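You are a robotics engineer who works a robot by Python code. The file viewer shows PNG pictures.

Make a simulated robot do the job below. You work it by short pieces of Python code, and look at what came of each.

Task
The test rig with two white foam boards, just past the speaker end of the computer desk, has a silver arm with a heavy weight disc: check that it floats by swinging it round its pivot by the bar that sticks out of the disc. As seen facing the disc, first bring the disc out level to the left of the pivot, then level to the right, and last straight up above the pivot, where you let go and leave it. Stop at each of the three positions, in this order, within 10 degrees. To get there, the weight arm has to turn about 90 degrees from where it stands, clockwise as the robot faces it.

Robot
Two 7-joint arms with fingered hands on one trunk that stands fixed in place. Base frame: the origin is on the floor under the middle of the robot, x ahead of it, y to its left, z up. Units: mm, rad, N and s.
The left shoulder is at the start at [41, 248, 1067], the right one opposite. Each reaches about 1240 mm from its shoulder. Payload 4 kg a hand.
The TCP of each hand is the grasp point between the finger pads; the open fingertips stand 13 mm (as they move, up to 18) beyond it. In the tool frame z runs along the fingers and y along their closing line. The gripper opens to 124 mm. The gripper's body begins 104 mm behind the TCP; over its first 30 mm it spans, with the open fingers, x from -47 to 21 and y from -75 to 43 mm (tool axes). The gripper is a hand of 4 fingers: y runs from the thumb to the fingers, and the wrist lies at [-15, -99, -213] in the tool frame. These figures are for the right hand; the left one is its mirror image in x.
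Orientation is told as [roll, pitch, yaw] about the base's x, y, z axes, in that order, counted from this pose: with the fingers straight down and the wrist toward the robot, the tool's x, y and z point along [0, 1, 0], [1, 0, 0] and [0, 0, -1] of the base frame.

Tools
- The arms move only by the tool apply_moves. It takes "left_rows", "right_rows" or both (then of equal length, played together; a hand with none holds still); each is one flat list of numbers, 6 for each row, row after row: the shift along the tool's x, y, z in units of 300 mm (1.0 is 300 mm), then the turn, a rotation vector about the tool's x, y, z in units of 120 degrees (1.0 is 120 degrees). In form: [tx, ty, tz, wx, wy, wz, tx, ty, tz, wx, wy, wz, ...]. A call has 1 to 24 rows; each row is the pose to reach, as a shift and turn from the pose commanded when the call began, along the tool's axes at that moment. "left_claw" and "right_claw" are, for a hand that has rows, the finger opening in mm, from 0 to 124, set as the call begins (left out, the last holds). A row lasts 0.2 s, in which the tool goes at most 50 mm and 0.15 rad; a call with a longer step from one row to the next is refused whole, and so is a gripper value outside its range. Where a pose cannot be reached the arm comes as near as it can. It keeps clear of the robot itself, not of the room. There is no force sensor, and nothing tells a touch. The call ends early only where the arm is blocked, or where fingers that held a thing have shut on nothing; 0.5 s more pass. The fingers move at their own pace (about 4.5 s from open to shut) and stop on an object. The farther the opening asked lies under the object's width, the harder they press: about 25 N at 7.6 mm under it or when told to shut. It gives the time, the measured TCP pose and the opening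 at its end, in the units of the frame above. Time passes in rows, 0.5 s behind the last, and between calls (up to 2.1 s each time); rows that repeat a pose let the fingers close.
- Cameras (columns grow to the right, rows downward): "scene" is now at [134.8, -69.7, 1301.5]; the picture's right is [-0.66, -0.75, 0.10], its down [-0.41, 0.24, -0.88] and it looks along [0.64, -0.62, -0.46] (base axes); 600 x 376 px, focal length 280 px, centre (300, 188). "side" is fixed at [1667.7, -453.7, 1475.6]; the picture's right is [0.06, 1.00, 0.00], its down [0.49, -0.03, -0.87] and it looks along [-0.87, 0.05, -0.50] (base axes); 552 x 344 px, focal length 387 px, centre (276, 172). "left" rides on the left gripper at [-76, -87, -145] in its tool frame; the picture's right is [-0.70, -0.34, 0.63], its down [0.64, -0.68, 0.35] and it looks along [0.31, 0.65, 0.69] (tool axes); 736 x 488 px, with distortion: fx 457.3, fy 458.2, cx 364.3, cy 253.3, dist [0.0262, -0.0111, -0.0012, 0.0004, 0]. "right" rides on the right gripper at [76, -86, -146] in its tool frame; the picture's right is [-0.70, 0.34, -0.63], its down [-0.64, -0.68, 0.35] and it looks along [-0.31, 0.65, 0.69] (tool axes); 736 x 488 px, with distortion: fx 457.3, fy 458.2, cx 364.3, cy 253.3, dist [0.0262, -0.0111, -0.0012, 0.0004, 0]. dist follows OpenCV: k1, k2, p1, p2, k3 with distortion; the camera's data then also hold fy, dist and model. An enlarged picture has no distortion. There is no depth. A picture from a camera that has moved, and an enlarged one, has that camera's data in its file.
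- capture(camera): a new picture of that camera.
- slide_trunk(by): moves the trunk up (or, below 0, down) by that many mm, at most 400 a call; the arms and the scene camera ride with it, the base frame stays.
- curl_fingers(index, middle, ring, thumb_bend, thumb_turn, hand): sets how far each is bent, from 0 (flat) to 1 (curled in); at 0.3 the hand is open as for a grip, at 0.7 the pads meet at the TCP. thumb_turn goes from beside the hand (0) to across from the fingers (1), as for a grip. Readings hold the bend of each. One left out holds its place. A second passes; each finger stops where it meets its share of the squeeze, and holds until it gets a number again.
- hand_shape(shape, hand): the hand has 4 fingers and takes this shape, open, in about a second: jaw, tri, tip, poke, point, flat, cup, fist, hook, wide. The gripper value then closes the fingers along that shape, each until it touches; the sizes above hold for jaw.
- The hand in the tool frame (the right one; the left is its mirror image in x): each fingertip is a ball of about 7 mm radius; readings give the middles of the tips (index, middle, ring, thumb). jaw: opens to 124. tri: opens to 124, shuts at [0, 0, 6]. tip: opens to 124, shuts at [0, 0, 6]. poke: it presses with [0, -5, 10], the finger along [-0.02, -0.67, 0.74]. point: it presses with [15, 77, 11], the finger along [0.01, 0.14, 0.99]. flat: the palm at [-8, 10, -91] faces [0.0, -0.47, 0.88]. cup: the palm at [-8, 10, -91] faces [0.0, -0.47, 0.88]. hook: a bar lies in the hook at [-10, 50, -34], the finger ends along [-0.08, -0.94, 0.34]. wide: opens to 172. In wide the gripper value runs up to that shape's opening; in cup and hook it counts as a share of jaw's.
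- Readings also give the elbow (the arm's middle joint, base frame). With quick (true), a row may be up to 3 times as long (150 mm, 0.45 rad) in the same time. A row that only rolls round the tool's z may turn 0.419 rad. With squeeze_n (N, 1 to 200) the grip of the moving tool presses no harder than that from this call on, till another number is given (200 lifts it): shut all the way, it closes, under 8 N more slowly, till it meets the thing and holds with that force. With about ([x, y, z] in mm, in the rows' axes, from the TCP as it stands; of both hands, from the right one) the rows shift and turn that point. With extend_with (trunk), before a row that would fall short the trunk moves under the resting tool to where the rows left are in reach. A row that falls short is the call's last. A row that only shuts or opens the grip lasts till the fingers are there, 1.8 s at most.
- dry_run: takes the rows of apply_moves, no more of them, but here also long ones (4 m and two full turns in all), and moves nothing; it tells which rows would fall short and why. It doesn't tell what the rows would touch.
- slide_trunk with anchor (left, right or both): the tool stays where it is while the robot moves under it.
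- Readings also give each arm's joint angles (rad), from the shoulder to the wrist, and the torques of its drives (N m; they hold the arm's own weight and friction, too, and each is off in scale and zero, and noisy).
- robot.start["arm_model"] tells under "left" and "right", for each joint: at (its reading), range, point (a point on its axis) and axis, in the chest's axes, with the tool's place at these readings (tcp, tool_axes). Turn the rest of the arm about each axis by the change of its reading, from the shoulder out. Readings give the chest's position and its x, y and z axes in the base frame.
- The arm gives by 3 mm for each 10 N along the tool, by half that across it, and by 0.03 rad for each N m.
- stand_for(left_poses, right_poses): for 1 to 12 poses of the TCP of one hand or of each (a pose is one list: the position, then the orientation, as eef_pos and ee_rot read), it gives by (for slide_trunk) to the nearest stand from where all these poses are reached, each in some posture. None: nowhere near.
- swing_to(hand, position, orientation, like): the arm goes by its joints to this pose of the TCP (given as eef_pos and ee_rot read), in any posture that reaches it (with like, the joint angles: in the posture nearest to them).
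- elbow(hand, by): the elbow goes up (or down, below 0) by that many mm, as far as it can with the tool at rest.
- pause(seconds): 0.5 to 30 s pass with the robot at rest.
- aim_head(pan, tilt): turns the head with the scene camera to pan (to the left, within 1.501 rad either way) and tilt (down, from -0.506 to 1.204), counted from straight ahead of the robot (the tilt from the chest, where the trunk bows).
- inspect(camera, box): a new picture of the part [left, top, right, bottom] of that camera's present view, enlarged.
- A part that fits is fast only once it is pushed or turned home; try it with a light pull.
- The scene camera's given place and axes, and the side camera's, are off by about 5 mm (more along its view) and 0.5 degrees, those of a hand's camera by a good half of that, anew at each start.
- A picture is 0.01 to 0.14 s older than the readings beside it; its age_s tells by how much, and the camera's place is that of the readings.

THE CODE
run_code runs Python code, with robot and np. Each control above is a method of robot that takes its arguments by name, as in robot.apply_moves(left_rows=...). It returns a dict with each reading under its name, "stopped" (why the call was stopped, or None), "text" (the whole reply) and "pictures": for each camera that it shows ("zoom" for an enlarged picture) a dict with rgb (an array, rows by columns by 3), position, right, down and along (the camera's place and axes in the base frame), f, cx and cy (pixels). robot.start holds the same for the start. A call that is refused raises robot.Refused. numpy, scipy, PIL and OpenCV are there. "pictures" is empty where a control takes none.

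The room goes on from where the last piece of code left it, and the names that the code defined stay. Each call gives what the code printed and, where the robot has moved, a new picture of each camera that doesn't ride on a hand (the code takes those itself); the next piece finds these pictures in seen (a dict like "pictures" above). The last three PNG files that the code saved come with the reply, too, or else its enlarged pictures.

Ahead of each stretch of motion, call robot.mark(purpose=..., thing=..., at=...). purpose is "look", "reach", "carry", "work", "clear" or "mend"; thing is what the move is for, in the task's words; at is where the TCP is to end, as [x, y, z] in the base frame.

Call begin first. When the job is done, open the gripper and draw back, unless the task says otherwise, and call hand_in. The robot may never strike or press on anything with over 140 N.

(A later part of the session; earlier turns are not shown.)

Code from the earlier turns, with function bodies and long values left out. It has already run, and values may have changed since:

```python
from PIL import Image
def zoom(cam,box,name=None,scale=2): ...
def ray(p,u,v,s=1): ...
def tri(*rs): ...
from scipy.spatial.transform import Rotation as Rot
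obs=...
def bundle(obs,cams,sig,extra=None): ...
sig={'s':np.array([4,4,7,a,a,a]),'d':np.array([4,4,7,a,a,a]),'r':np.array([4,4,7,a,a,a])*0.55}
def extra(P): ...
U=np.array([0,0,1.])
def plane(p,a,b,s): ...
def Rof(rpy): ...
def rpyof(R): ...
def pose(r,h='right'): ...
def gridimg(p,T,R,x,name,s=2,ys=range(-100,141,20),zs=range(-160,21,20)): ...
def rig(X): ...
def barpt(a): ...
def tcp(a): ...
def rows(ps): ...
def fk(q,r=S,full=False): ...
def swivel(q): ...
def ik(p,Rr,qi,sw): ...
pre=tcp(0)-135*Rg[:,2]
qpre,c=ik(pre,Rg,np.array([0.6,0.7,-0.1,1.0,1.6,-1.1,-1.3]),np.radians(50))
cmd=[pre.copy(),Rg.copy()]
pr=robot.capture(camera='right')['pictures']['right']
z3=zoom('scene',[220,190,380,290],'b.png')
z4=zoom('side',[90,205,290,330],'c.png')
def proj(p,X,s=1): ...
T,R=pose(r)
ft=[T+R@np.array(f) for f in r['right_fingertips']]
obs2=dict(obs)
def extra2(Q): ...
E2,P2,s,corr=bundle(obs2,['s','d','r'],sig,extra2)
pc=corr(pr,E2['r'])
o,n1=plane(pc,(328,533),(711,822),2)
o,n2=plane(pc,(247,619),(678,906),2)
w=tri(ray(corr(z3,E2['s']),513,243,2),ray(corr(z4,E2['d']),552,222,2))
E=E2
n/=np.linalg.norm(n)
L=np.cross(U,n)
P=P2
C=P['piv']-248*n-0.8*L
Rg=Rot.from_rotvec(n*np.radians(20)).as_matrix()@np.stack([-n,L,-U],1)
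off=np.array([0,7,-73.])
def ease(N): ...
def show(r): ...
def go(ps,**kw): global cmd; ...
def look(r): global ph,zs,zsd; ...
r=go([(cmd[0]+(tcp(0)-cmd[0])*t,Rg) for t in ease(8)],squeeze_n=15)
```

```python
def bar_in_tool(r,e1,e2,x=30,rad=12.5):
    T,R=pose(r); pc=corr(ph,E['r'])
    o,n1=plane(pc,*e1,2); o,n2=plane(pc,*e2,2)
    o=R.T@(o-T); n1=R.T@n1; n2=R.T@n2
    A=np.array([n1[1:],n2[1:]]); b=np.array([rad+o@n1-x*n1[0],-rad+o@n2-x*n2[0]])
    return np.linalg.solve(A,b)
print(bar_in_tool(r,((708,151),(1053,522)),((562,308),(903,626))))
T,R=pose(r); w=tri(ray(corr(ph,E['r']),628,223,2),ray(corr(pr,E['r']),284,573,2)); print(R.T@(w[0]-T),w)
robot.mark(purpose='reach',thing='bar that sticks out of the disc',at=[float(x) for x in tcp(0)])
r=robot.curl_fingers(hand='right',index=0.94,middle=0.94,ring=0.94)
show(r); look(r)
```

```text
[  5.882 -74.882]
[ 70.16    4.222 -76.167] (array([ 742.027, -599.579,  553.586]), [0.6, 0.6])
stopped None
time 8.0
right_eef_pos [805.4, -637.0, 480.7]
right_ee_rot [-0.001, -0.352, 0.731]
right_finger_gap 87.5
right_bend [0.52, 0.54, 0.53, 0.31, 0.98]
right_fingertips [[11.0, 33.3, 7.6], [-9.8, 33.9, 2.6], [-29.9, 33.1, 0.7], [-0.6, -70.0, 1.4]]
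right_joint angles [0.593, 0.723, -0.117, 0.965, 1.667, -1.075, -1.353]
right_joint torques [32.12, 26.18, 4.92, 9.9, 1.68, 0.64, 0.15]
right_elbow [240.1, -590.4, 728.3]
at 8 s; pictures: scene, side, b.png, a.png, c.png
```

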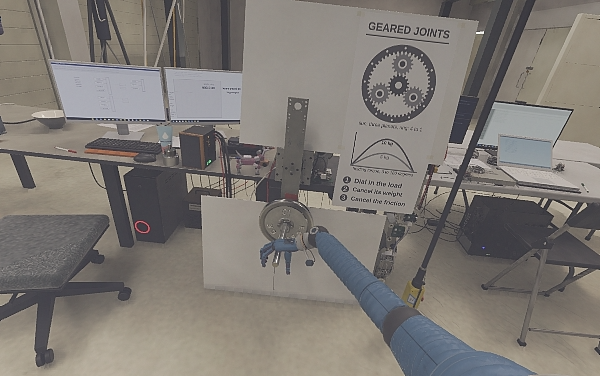

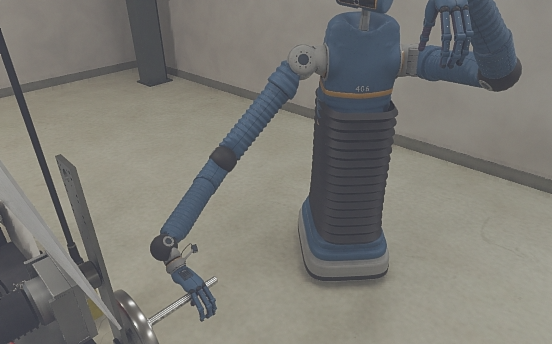

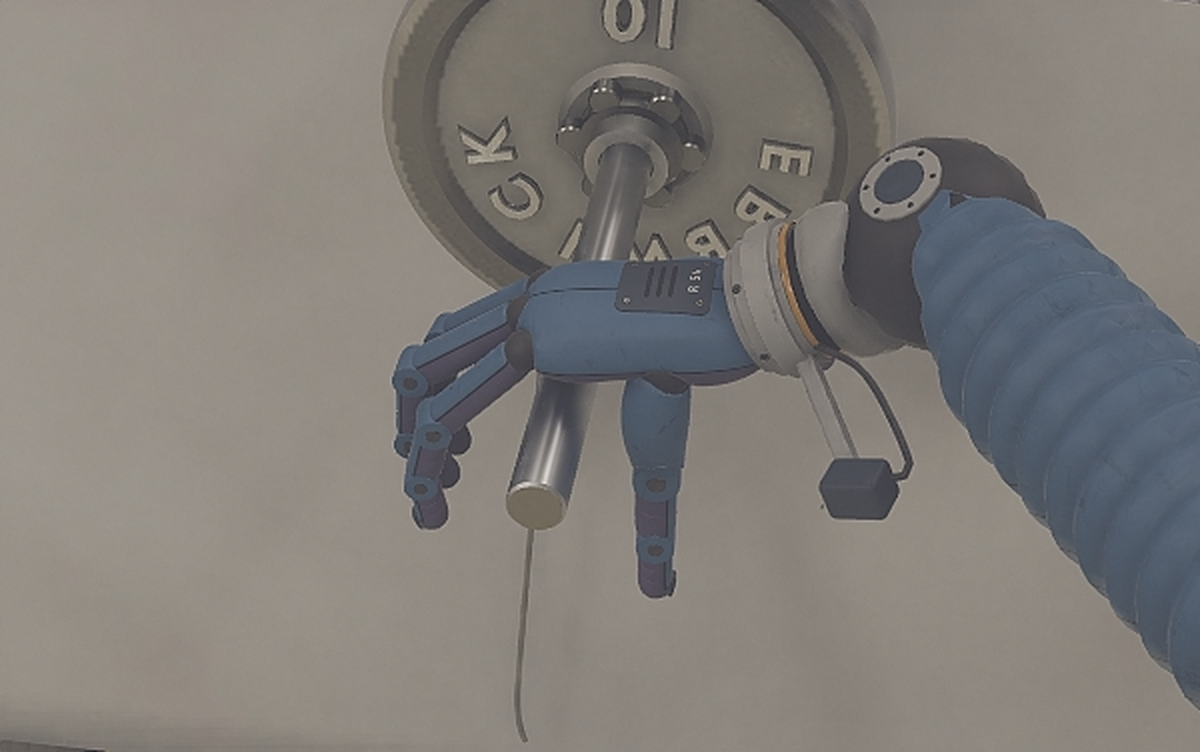

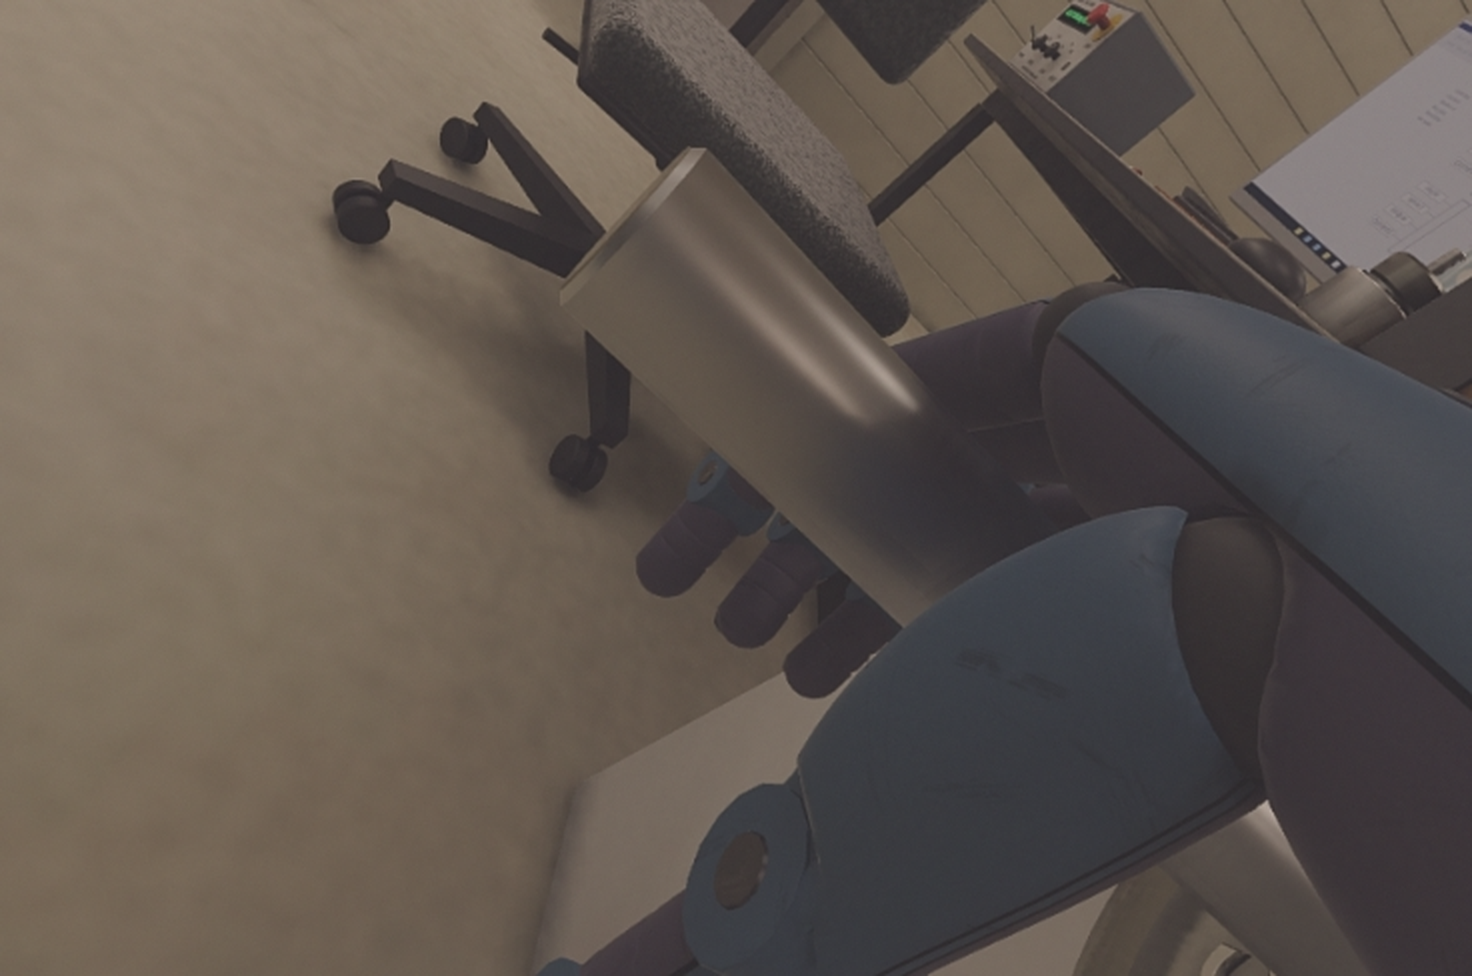

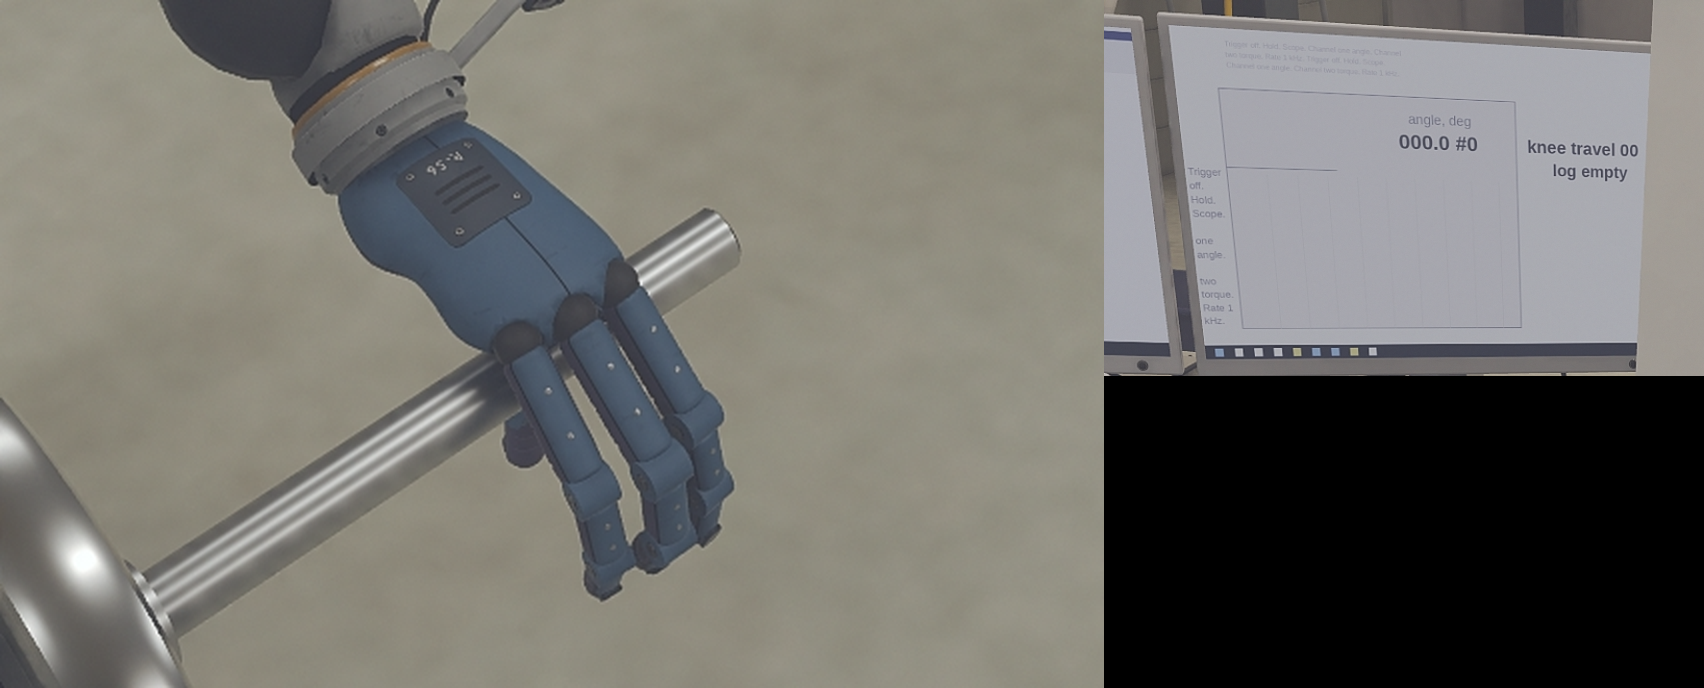

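```python
r=robot.pause(seconds=2.0)
show(r); look(r)
```

```text
stopped None
time 10.0
right_eef_pos [805.4, -637.0, 480.7]
right_ee_rot [-0.001, -0.352, 0.731]
right_finger_gap 39.9
right_bend [0.82, 0.82, 0.81, 0.32, 0.98]
right_fingertips [[2.4, -17.9, -21.6], [-11.2, -12.0, -29.6], [-23.8, -15.4, -29.3], [-0.6, -70.0, 1.4]]
right_joint angles [0.593, 0.723, -0.117, 0.965, 1.667, -1.075, -1.353]
right_joint torques [31.02, 24.91, 4.01, 10.89, 1.57, 0.58, 0.33]
right_elbow [240.1, -590.4, 728.3]
at 10 s; pictures: scene, side, b.png, a.png, c.png
```

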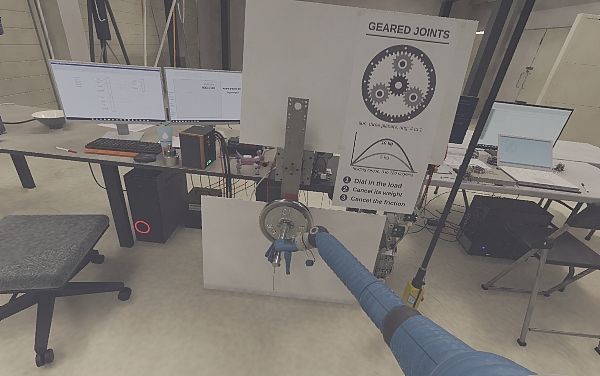

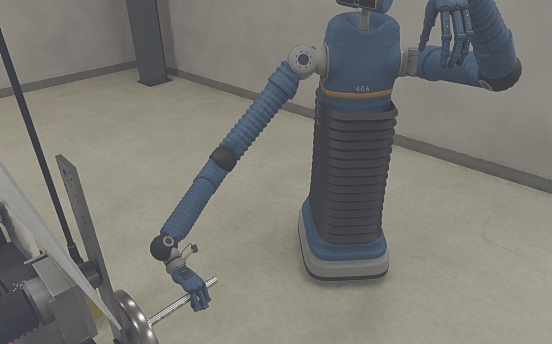

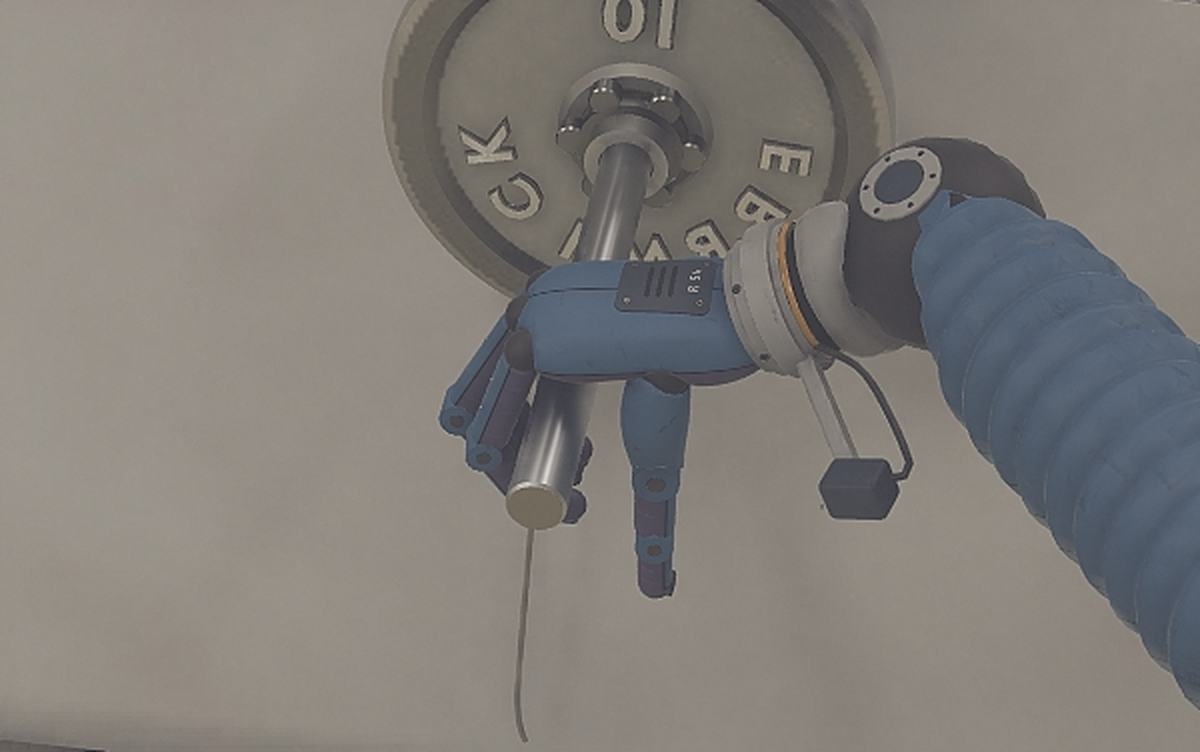

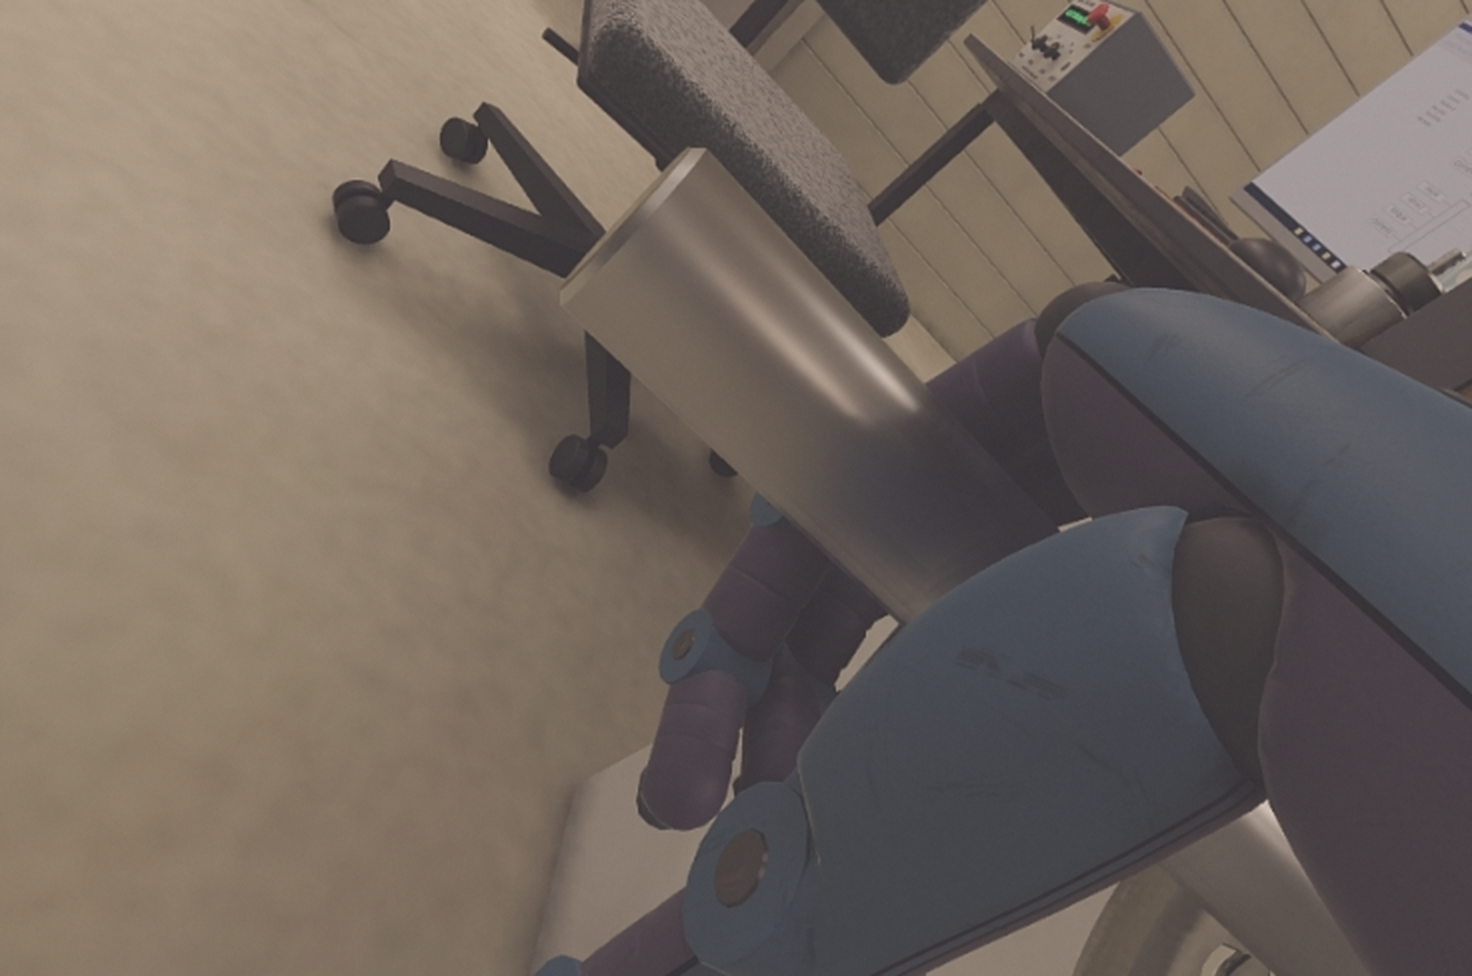

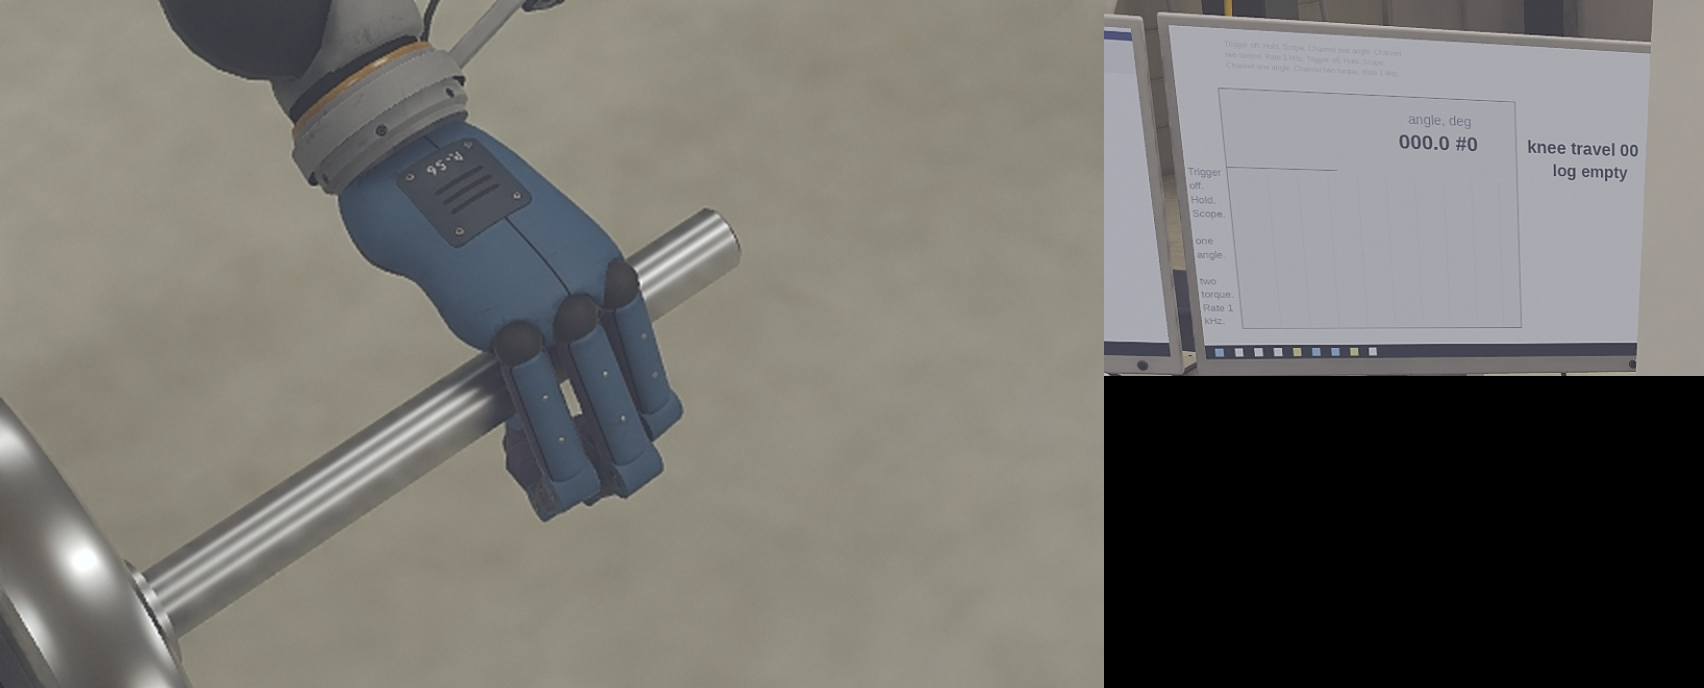

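```python
r=robot.pause(seconds=1.3)
show(r); look(r)
```

```text
stopped None
time 11.3
right_eef_pos [805.4, -637.0, 480.7]
right_ee_rot [-0.001, -0.352, 0.731]
right_finger_gap 44.4
right_bend [0.86, 0.93, 0.91, 0.32, 0.98]
right_fingertips [[2.5, -23.7, -36.6], [-9.9, -19.3, -54.7], [-22.2, -25.4, -53.8], [-0.6, -70.0, 1.4]]
right_joint angles [0.593, 0.723, -0.117, 0.965, 1.667, -1.075, -1.353]
right_joint torques [31.99, 25.91, 3.57, 10.28, 1.44, 0.52, 0.22]
right_elbow [240.1, -590.4, 728.3]
at 11 s; pictures: scene, side, b.png, a.png, c.png
```

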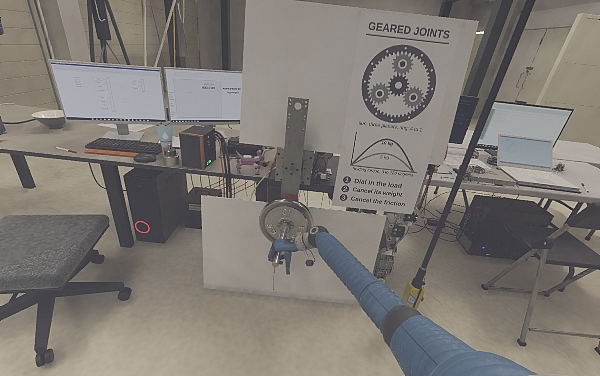

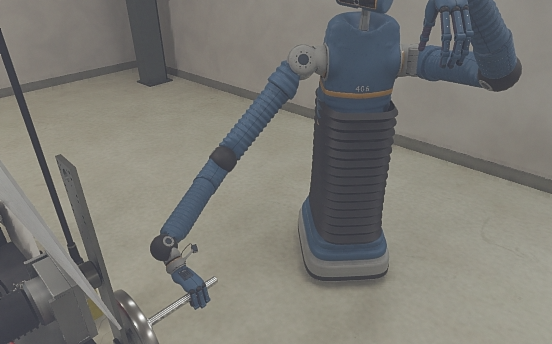

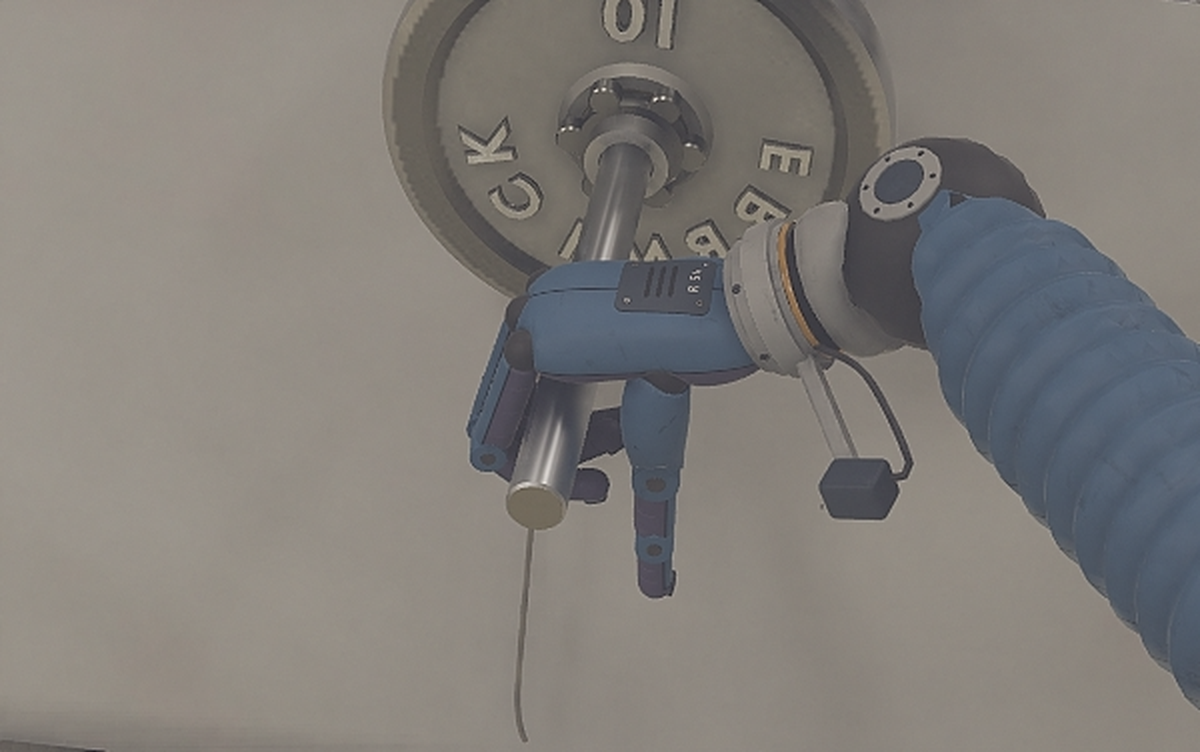

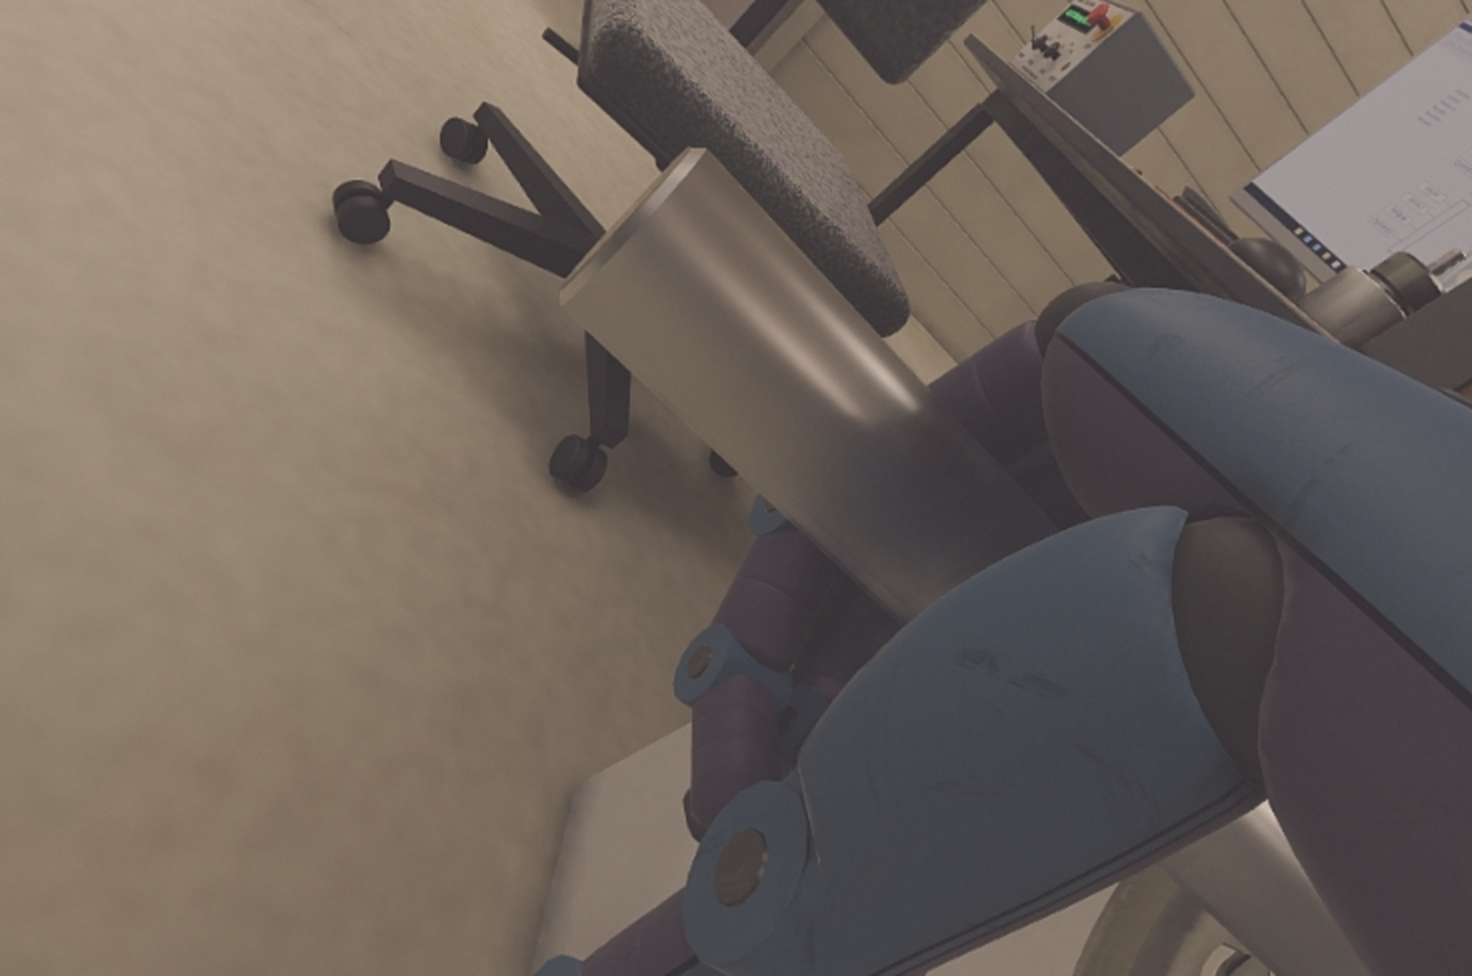

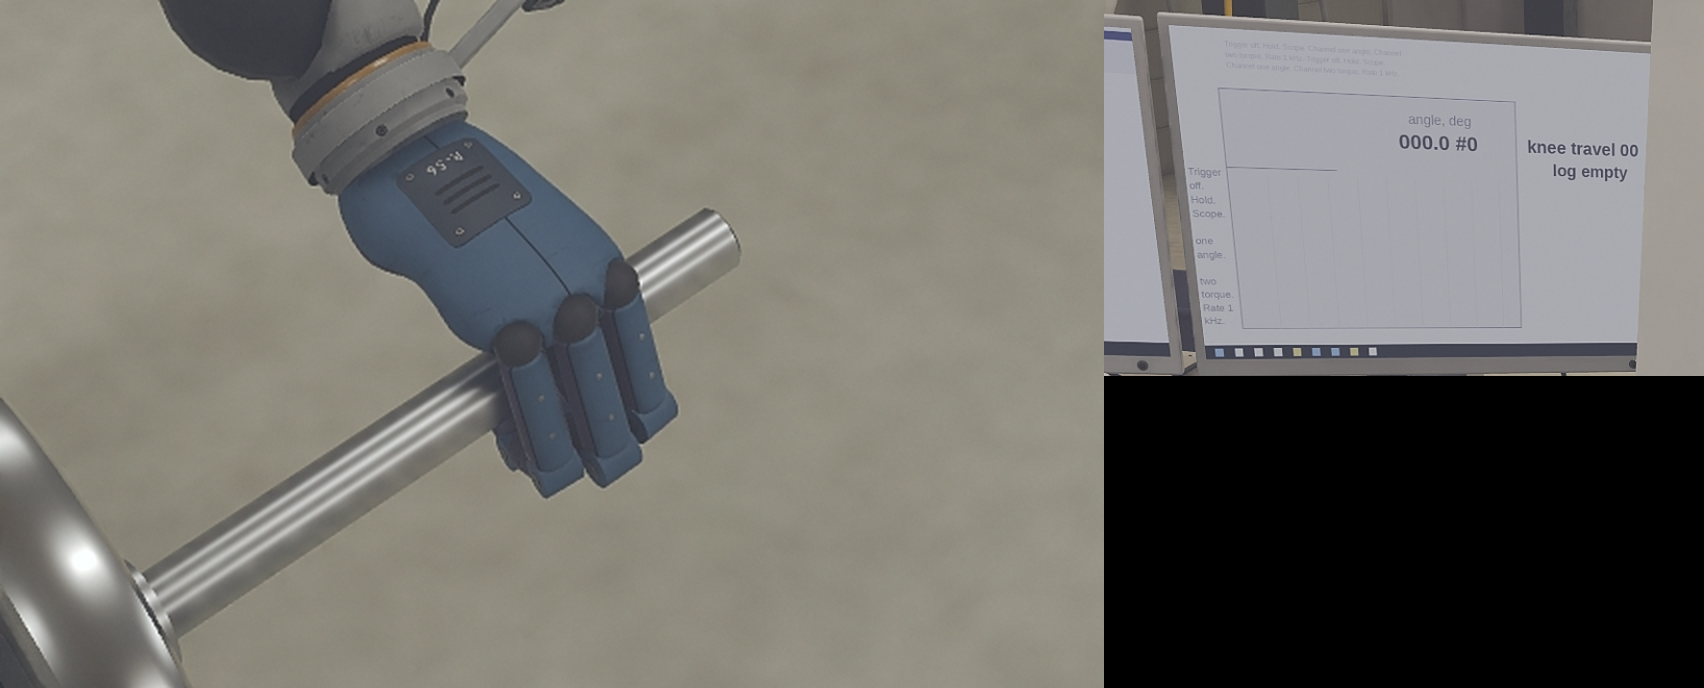

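```python
obs2['tip']=obs2['tip']+[('r',ph,628,223),('s',zs,536,507)]
E3,P3,s,corr=bundle(obs2,['s','d','r'],sig,extra2)
T,R=pose(r)
print(E3,s.cost)
for k in ('tip','root','piv'): print(k,P3[k],rig(P3[k]),'tool',R.T@(P3[k]-T))
E=E3; P=P3
RAD=float(P['piv'][2]-P['tip'][2]); print(RAD)
C0=C.copy()
B=P['tip']+n*((C0-P['tip'])@n); C=B+RAD*U+0.5*((P['piv']-B)@L)*L
off=np.array([0,1.5,-72.5])
d0=cmd[0]-tcp(0); print('C shift',C-C0,'blend',d0)
assert np.linalg.norm(d0)<8 and abs(RAD-260)<4
ps=[(tcp(91*t)+d0*max(0,1-t/0.15),Rg) for t in ease(20)]
print(robot.dry_run(right_rows=rows(ps))['text'])
robot.mark(purpose='work',thing='weight disc, level to the left of the pivot',at=[float(x) for x in ps[-1][0]])
r=go(ps)
look(r)
```

```text
{'s': array([ 2.798, -0.96 ,  7.098,  0.003,  0.012,  0.004]), 'd': array([ 2.327,  0.587, -1.167, -0.003, -0.004,  0.003]), 'r': array([ 2.047, -0.877,  5.901, -0.002, -0.004,  0.004])} 11.490455921178604
tip [ 745.452 -597.666  551.685] [-316.972   -0.788 -259.198] tool [ 69.234   7.229 -73.036]
root [ 903.238 -773.385  551.811] [ -80.807   -0.778 -259.072] tool [-166.931    7.423  -72.863]
piv [ 957.374 -832.244  810.941] [-0.844  0.181  0.058] tool [-247.136   97.712 -315.676]
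259.2559388524654
C shift [0.369 0.332 0.058] blend [-4.088 -3.67  -3.153]
every row is in reach
right fingertips at the last pose, as now bent (base frame): [[975.0, -481.0, 773.0], [982.0, -492.0, 791.0], [986.0, -504.0, 789.0], [954.0, -503.0, 722.0]]
stopped None
time 15.9
right_eef_pos [1003.0, -459.3, 747.1]
right_ee_rot [-0.001, -0.352, 0.731]
right_finger_gap 64.5
right_bend [0.94, 0.94, 0.96, 0.32, 0.98]
right_fingertips [[2.9, -16.7, -58.5], [-9.4, -17.0, -58.4], [-22.5, -19.3, -66.5], [-0.6, -70.0, 1.4]]
right_joint angles [1.073, 0.581, -0.344, 0.984, 1.374, -1.127, -0.883]
right_joint torques [49.05, 13.74, 3.73, 10.94, 1.28, 0.57, 0.17]
right_elbow [414.6, -527.6, 832.4]
err tool [-0.138  1.025  0.08 ] [-0.003 -0.001  0.001]
at 16 s; pictures: scene, side, b.png, a.png, c.png
```

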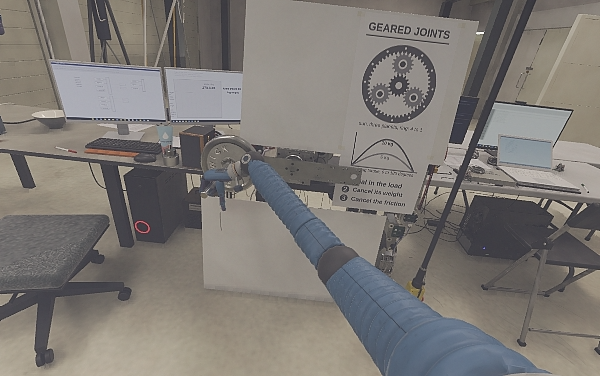

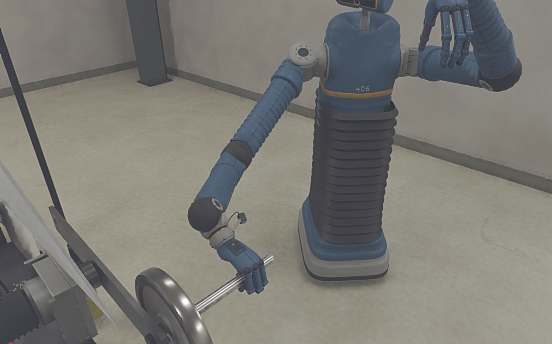

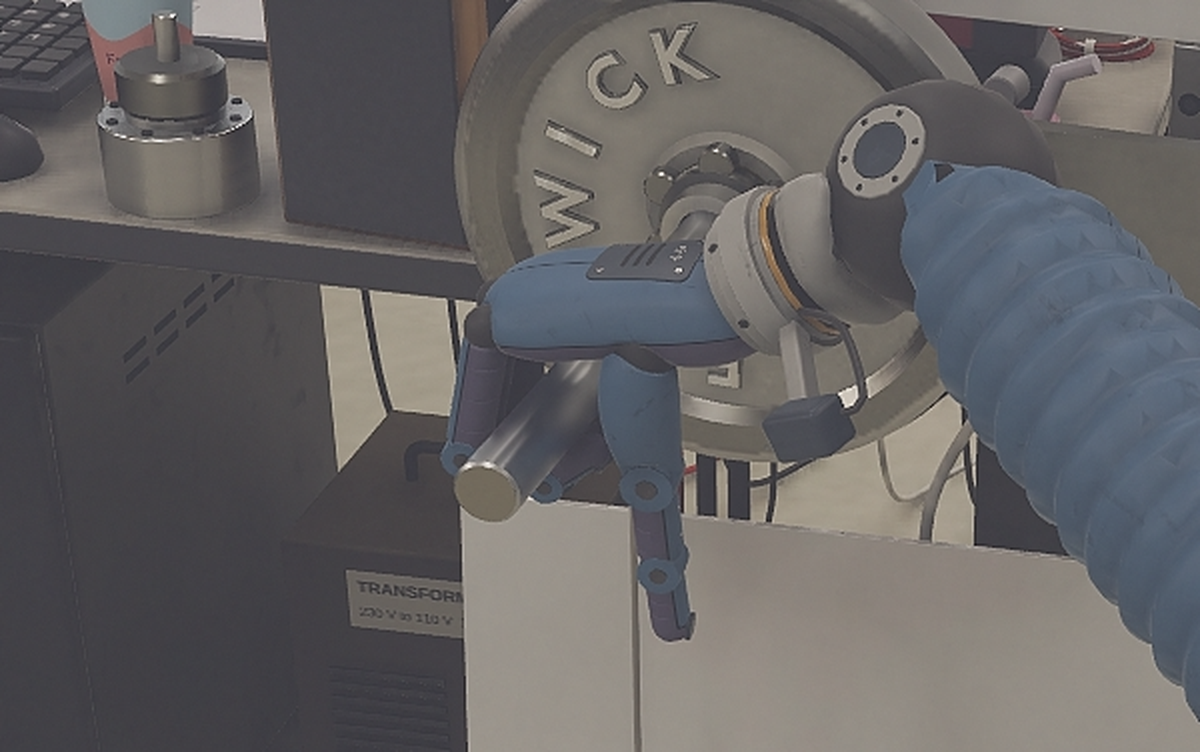

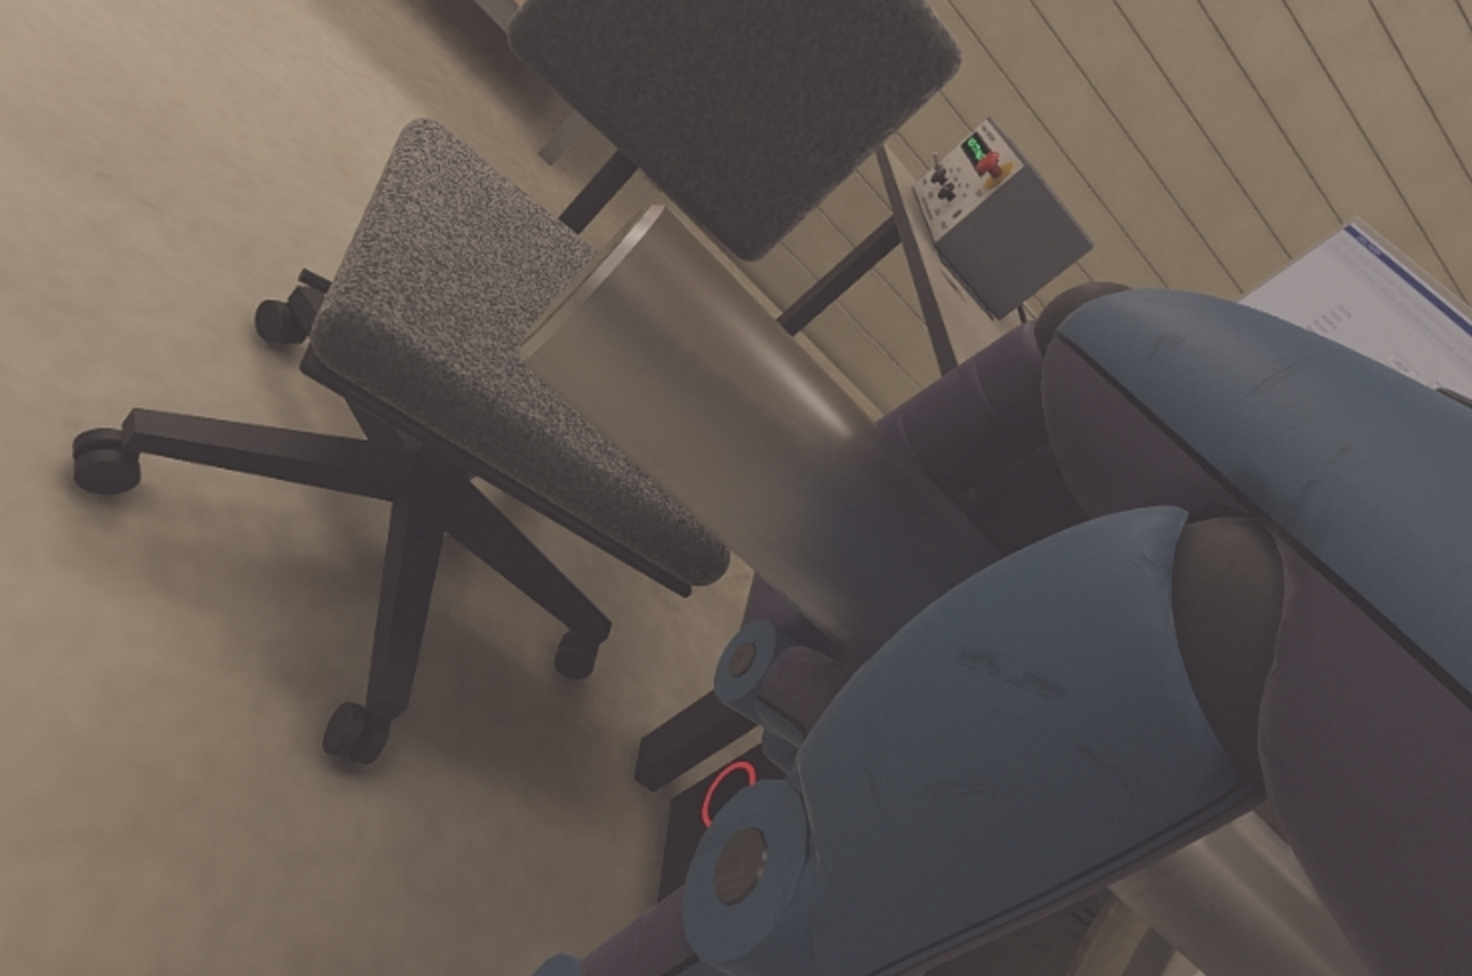

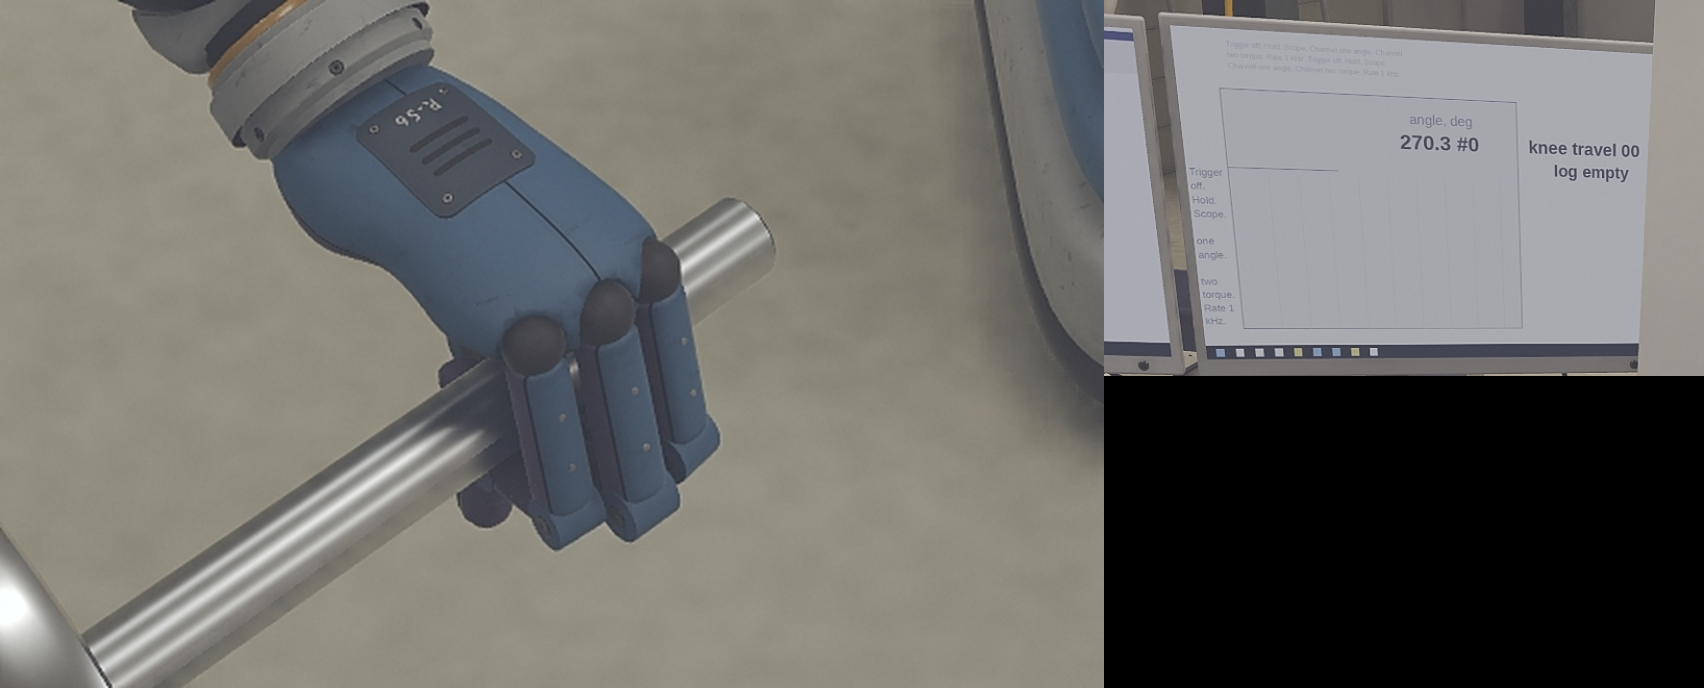

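```python
print(bar_in_tool(r,((665,207),(1003,554)),((521,359),(835,642))))
r=robot.pause(seconds=2.0); show(r)
m=zoom('scene',[155,65,251,125],'a.png',1)
def trap(N,k):
    v=np.ones(N); ramp=np.sin(np.pi/2*(np.arange(k)+0.5)/k); v[:k]=ramp; v[-k:]=ramp[::-1]; return np.cumsum(v)/v.sum()
ps=[(tcp(91-182*t),Rg) for t in trap(24,7)]
print(np.linalg.norm(np.diff([cmd[0]]+[p for p,_ in ps],axis=0),axis=1))
print(robot.dry_run(right_rows=rows(ps))['text'])
zz=zoom('right',[440,50,560,165],'b.png',1)
```

```text
[  0.924 -66.625]
stopped None
time 18.1
right_eef_pos [1003.4, -459.5, 747.5]
right_ee_rot [-0.001, -0.352, 0.731]
right_finger_gap 64.5
right_bend [0.94, 0.94, 0.96, 0.32, 0.98]
right_fingertips [[2.9, -16.0, -59.1], [-9.4, -17.0, -58.4], [-22.5, -19.3, -66.5], [-0.6, -70.0, 1.4]]
right_joint angles [1.073, 0.581, -0.344, 0.983, 1.374, -1.127, -0.883]
right_joint torques [47.25, 13.4, 2.71, 10.79, 1.41, 0.59, 0.2]
right_elbow [414.6, -527.6, 832.4]
[ 4.87  14.365 23.136 30.741 36.802 41.017 43.177 43.45  43.45  43.45
 43.45  43.45  43.45  43.45  43.45  43.45  43.45  43.177 41.017 36.802
 30.741 23.136 14.365  4.87 ]
every row is in reach
right fingertips at the last pose, as now bent (base frame): [[588.0, -828.0, 797.0], [596.0, -838.0, 796.0], [601.0, -851.0, 803.0], [568.0, -849.0, 722.0]]
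at 18 s; pictures: scene, side, a.png, b.png
```

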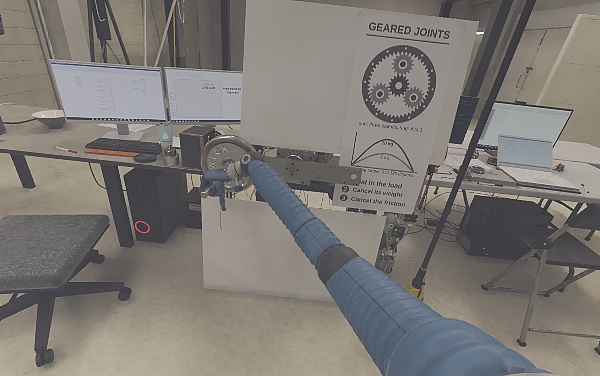

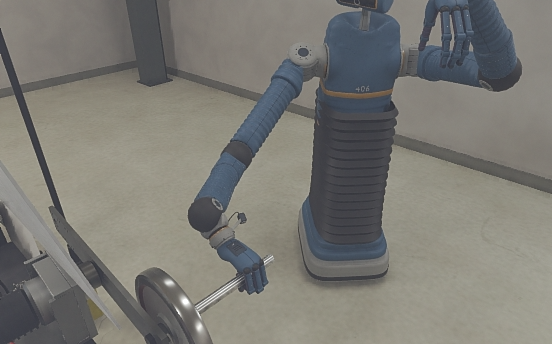

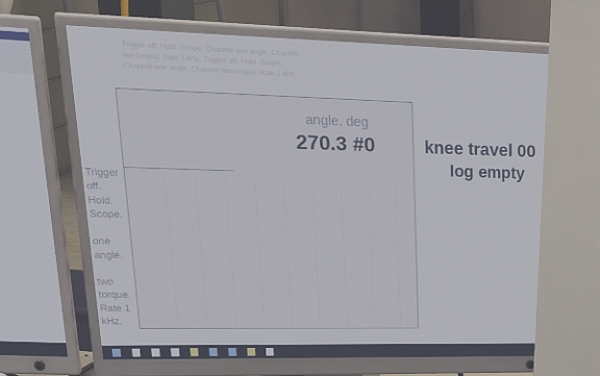

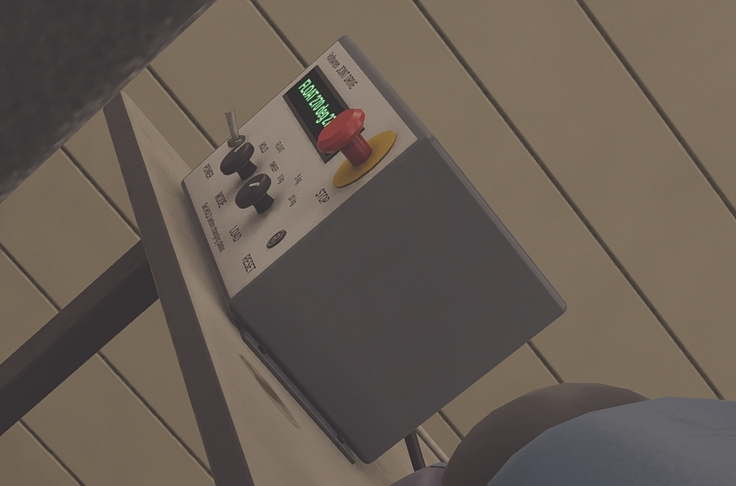

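```python
robot.mark(purpose='work',thing='weight disc, level to the right of the pivot',at=[float(x) for x in ps[-1][0]])
r=go(ps)
if not r['stopped']:
    r=robot.pause(seconds=2.0)
look(r)
```

```text
stopped None
time 23.4
right_eef_pos [615.8, -807.9, 749.0]
right_ee_rot [0.001, -0.343, 0.731]
right_finger_gap 65.0
right_bend [0.94, 0.94, 0.96, 0.32, 0.98]
right_fingertips [[2.9, -15.7, -57.4], [-9.4, -17.0, -58.4], [-22.5, -19.3, -66.5], [-0.6, -70.0, 1.4]]
right_joint angles [0.105, 1.138, 0.358, 1.34, 1.957, -1.281, -1.152]
right_joint torques [12.98, 37.82, 7.38, 5.32, 0.73, 0.53, -0.04]
right_elbow [64.2, -727.4, 859.4]
err tool [-0.841 -0.742 -2.585] [0.006 0.001 0.001]
at 25 s; pictures: scene, side, b.png, a.png, c.png
```

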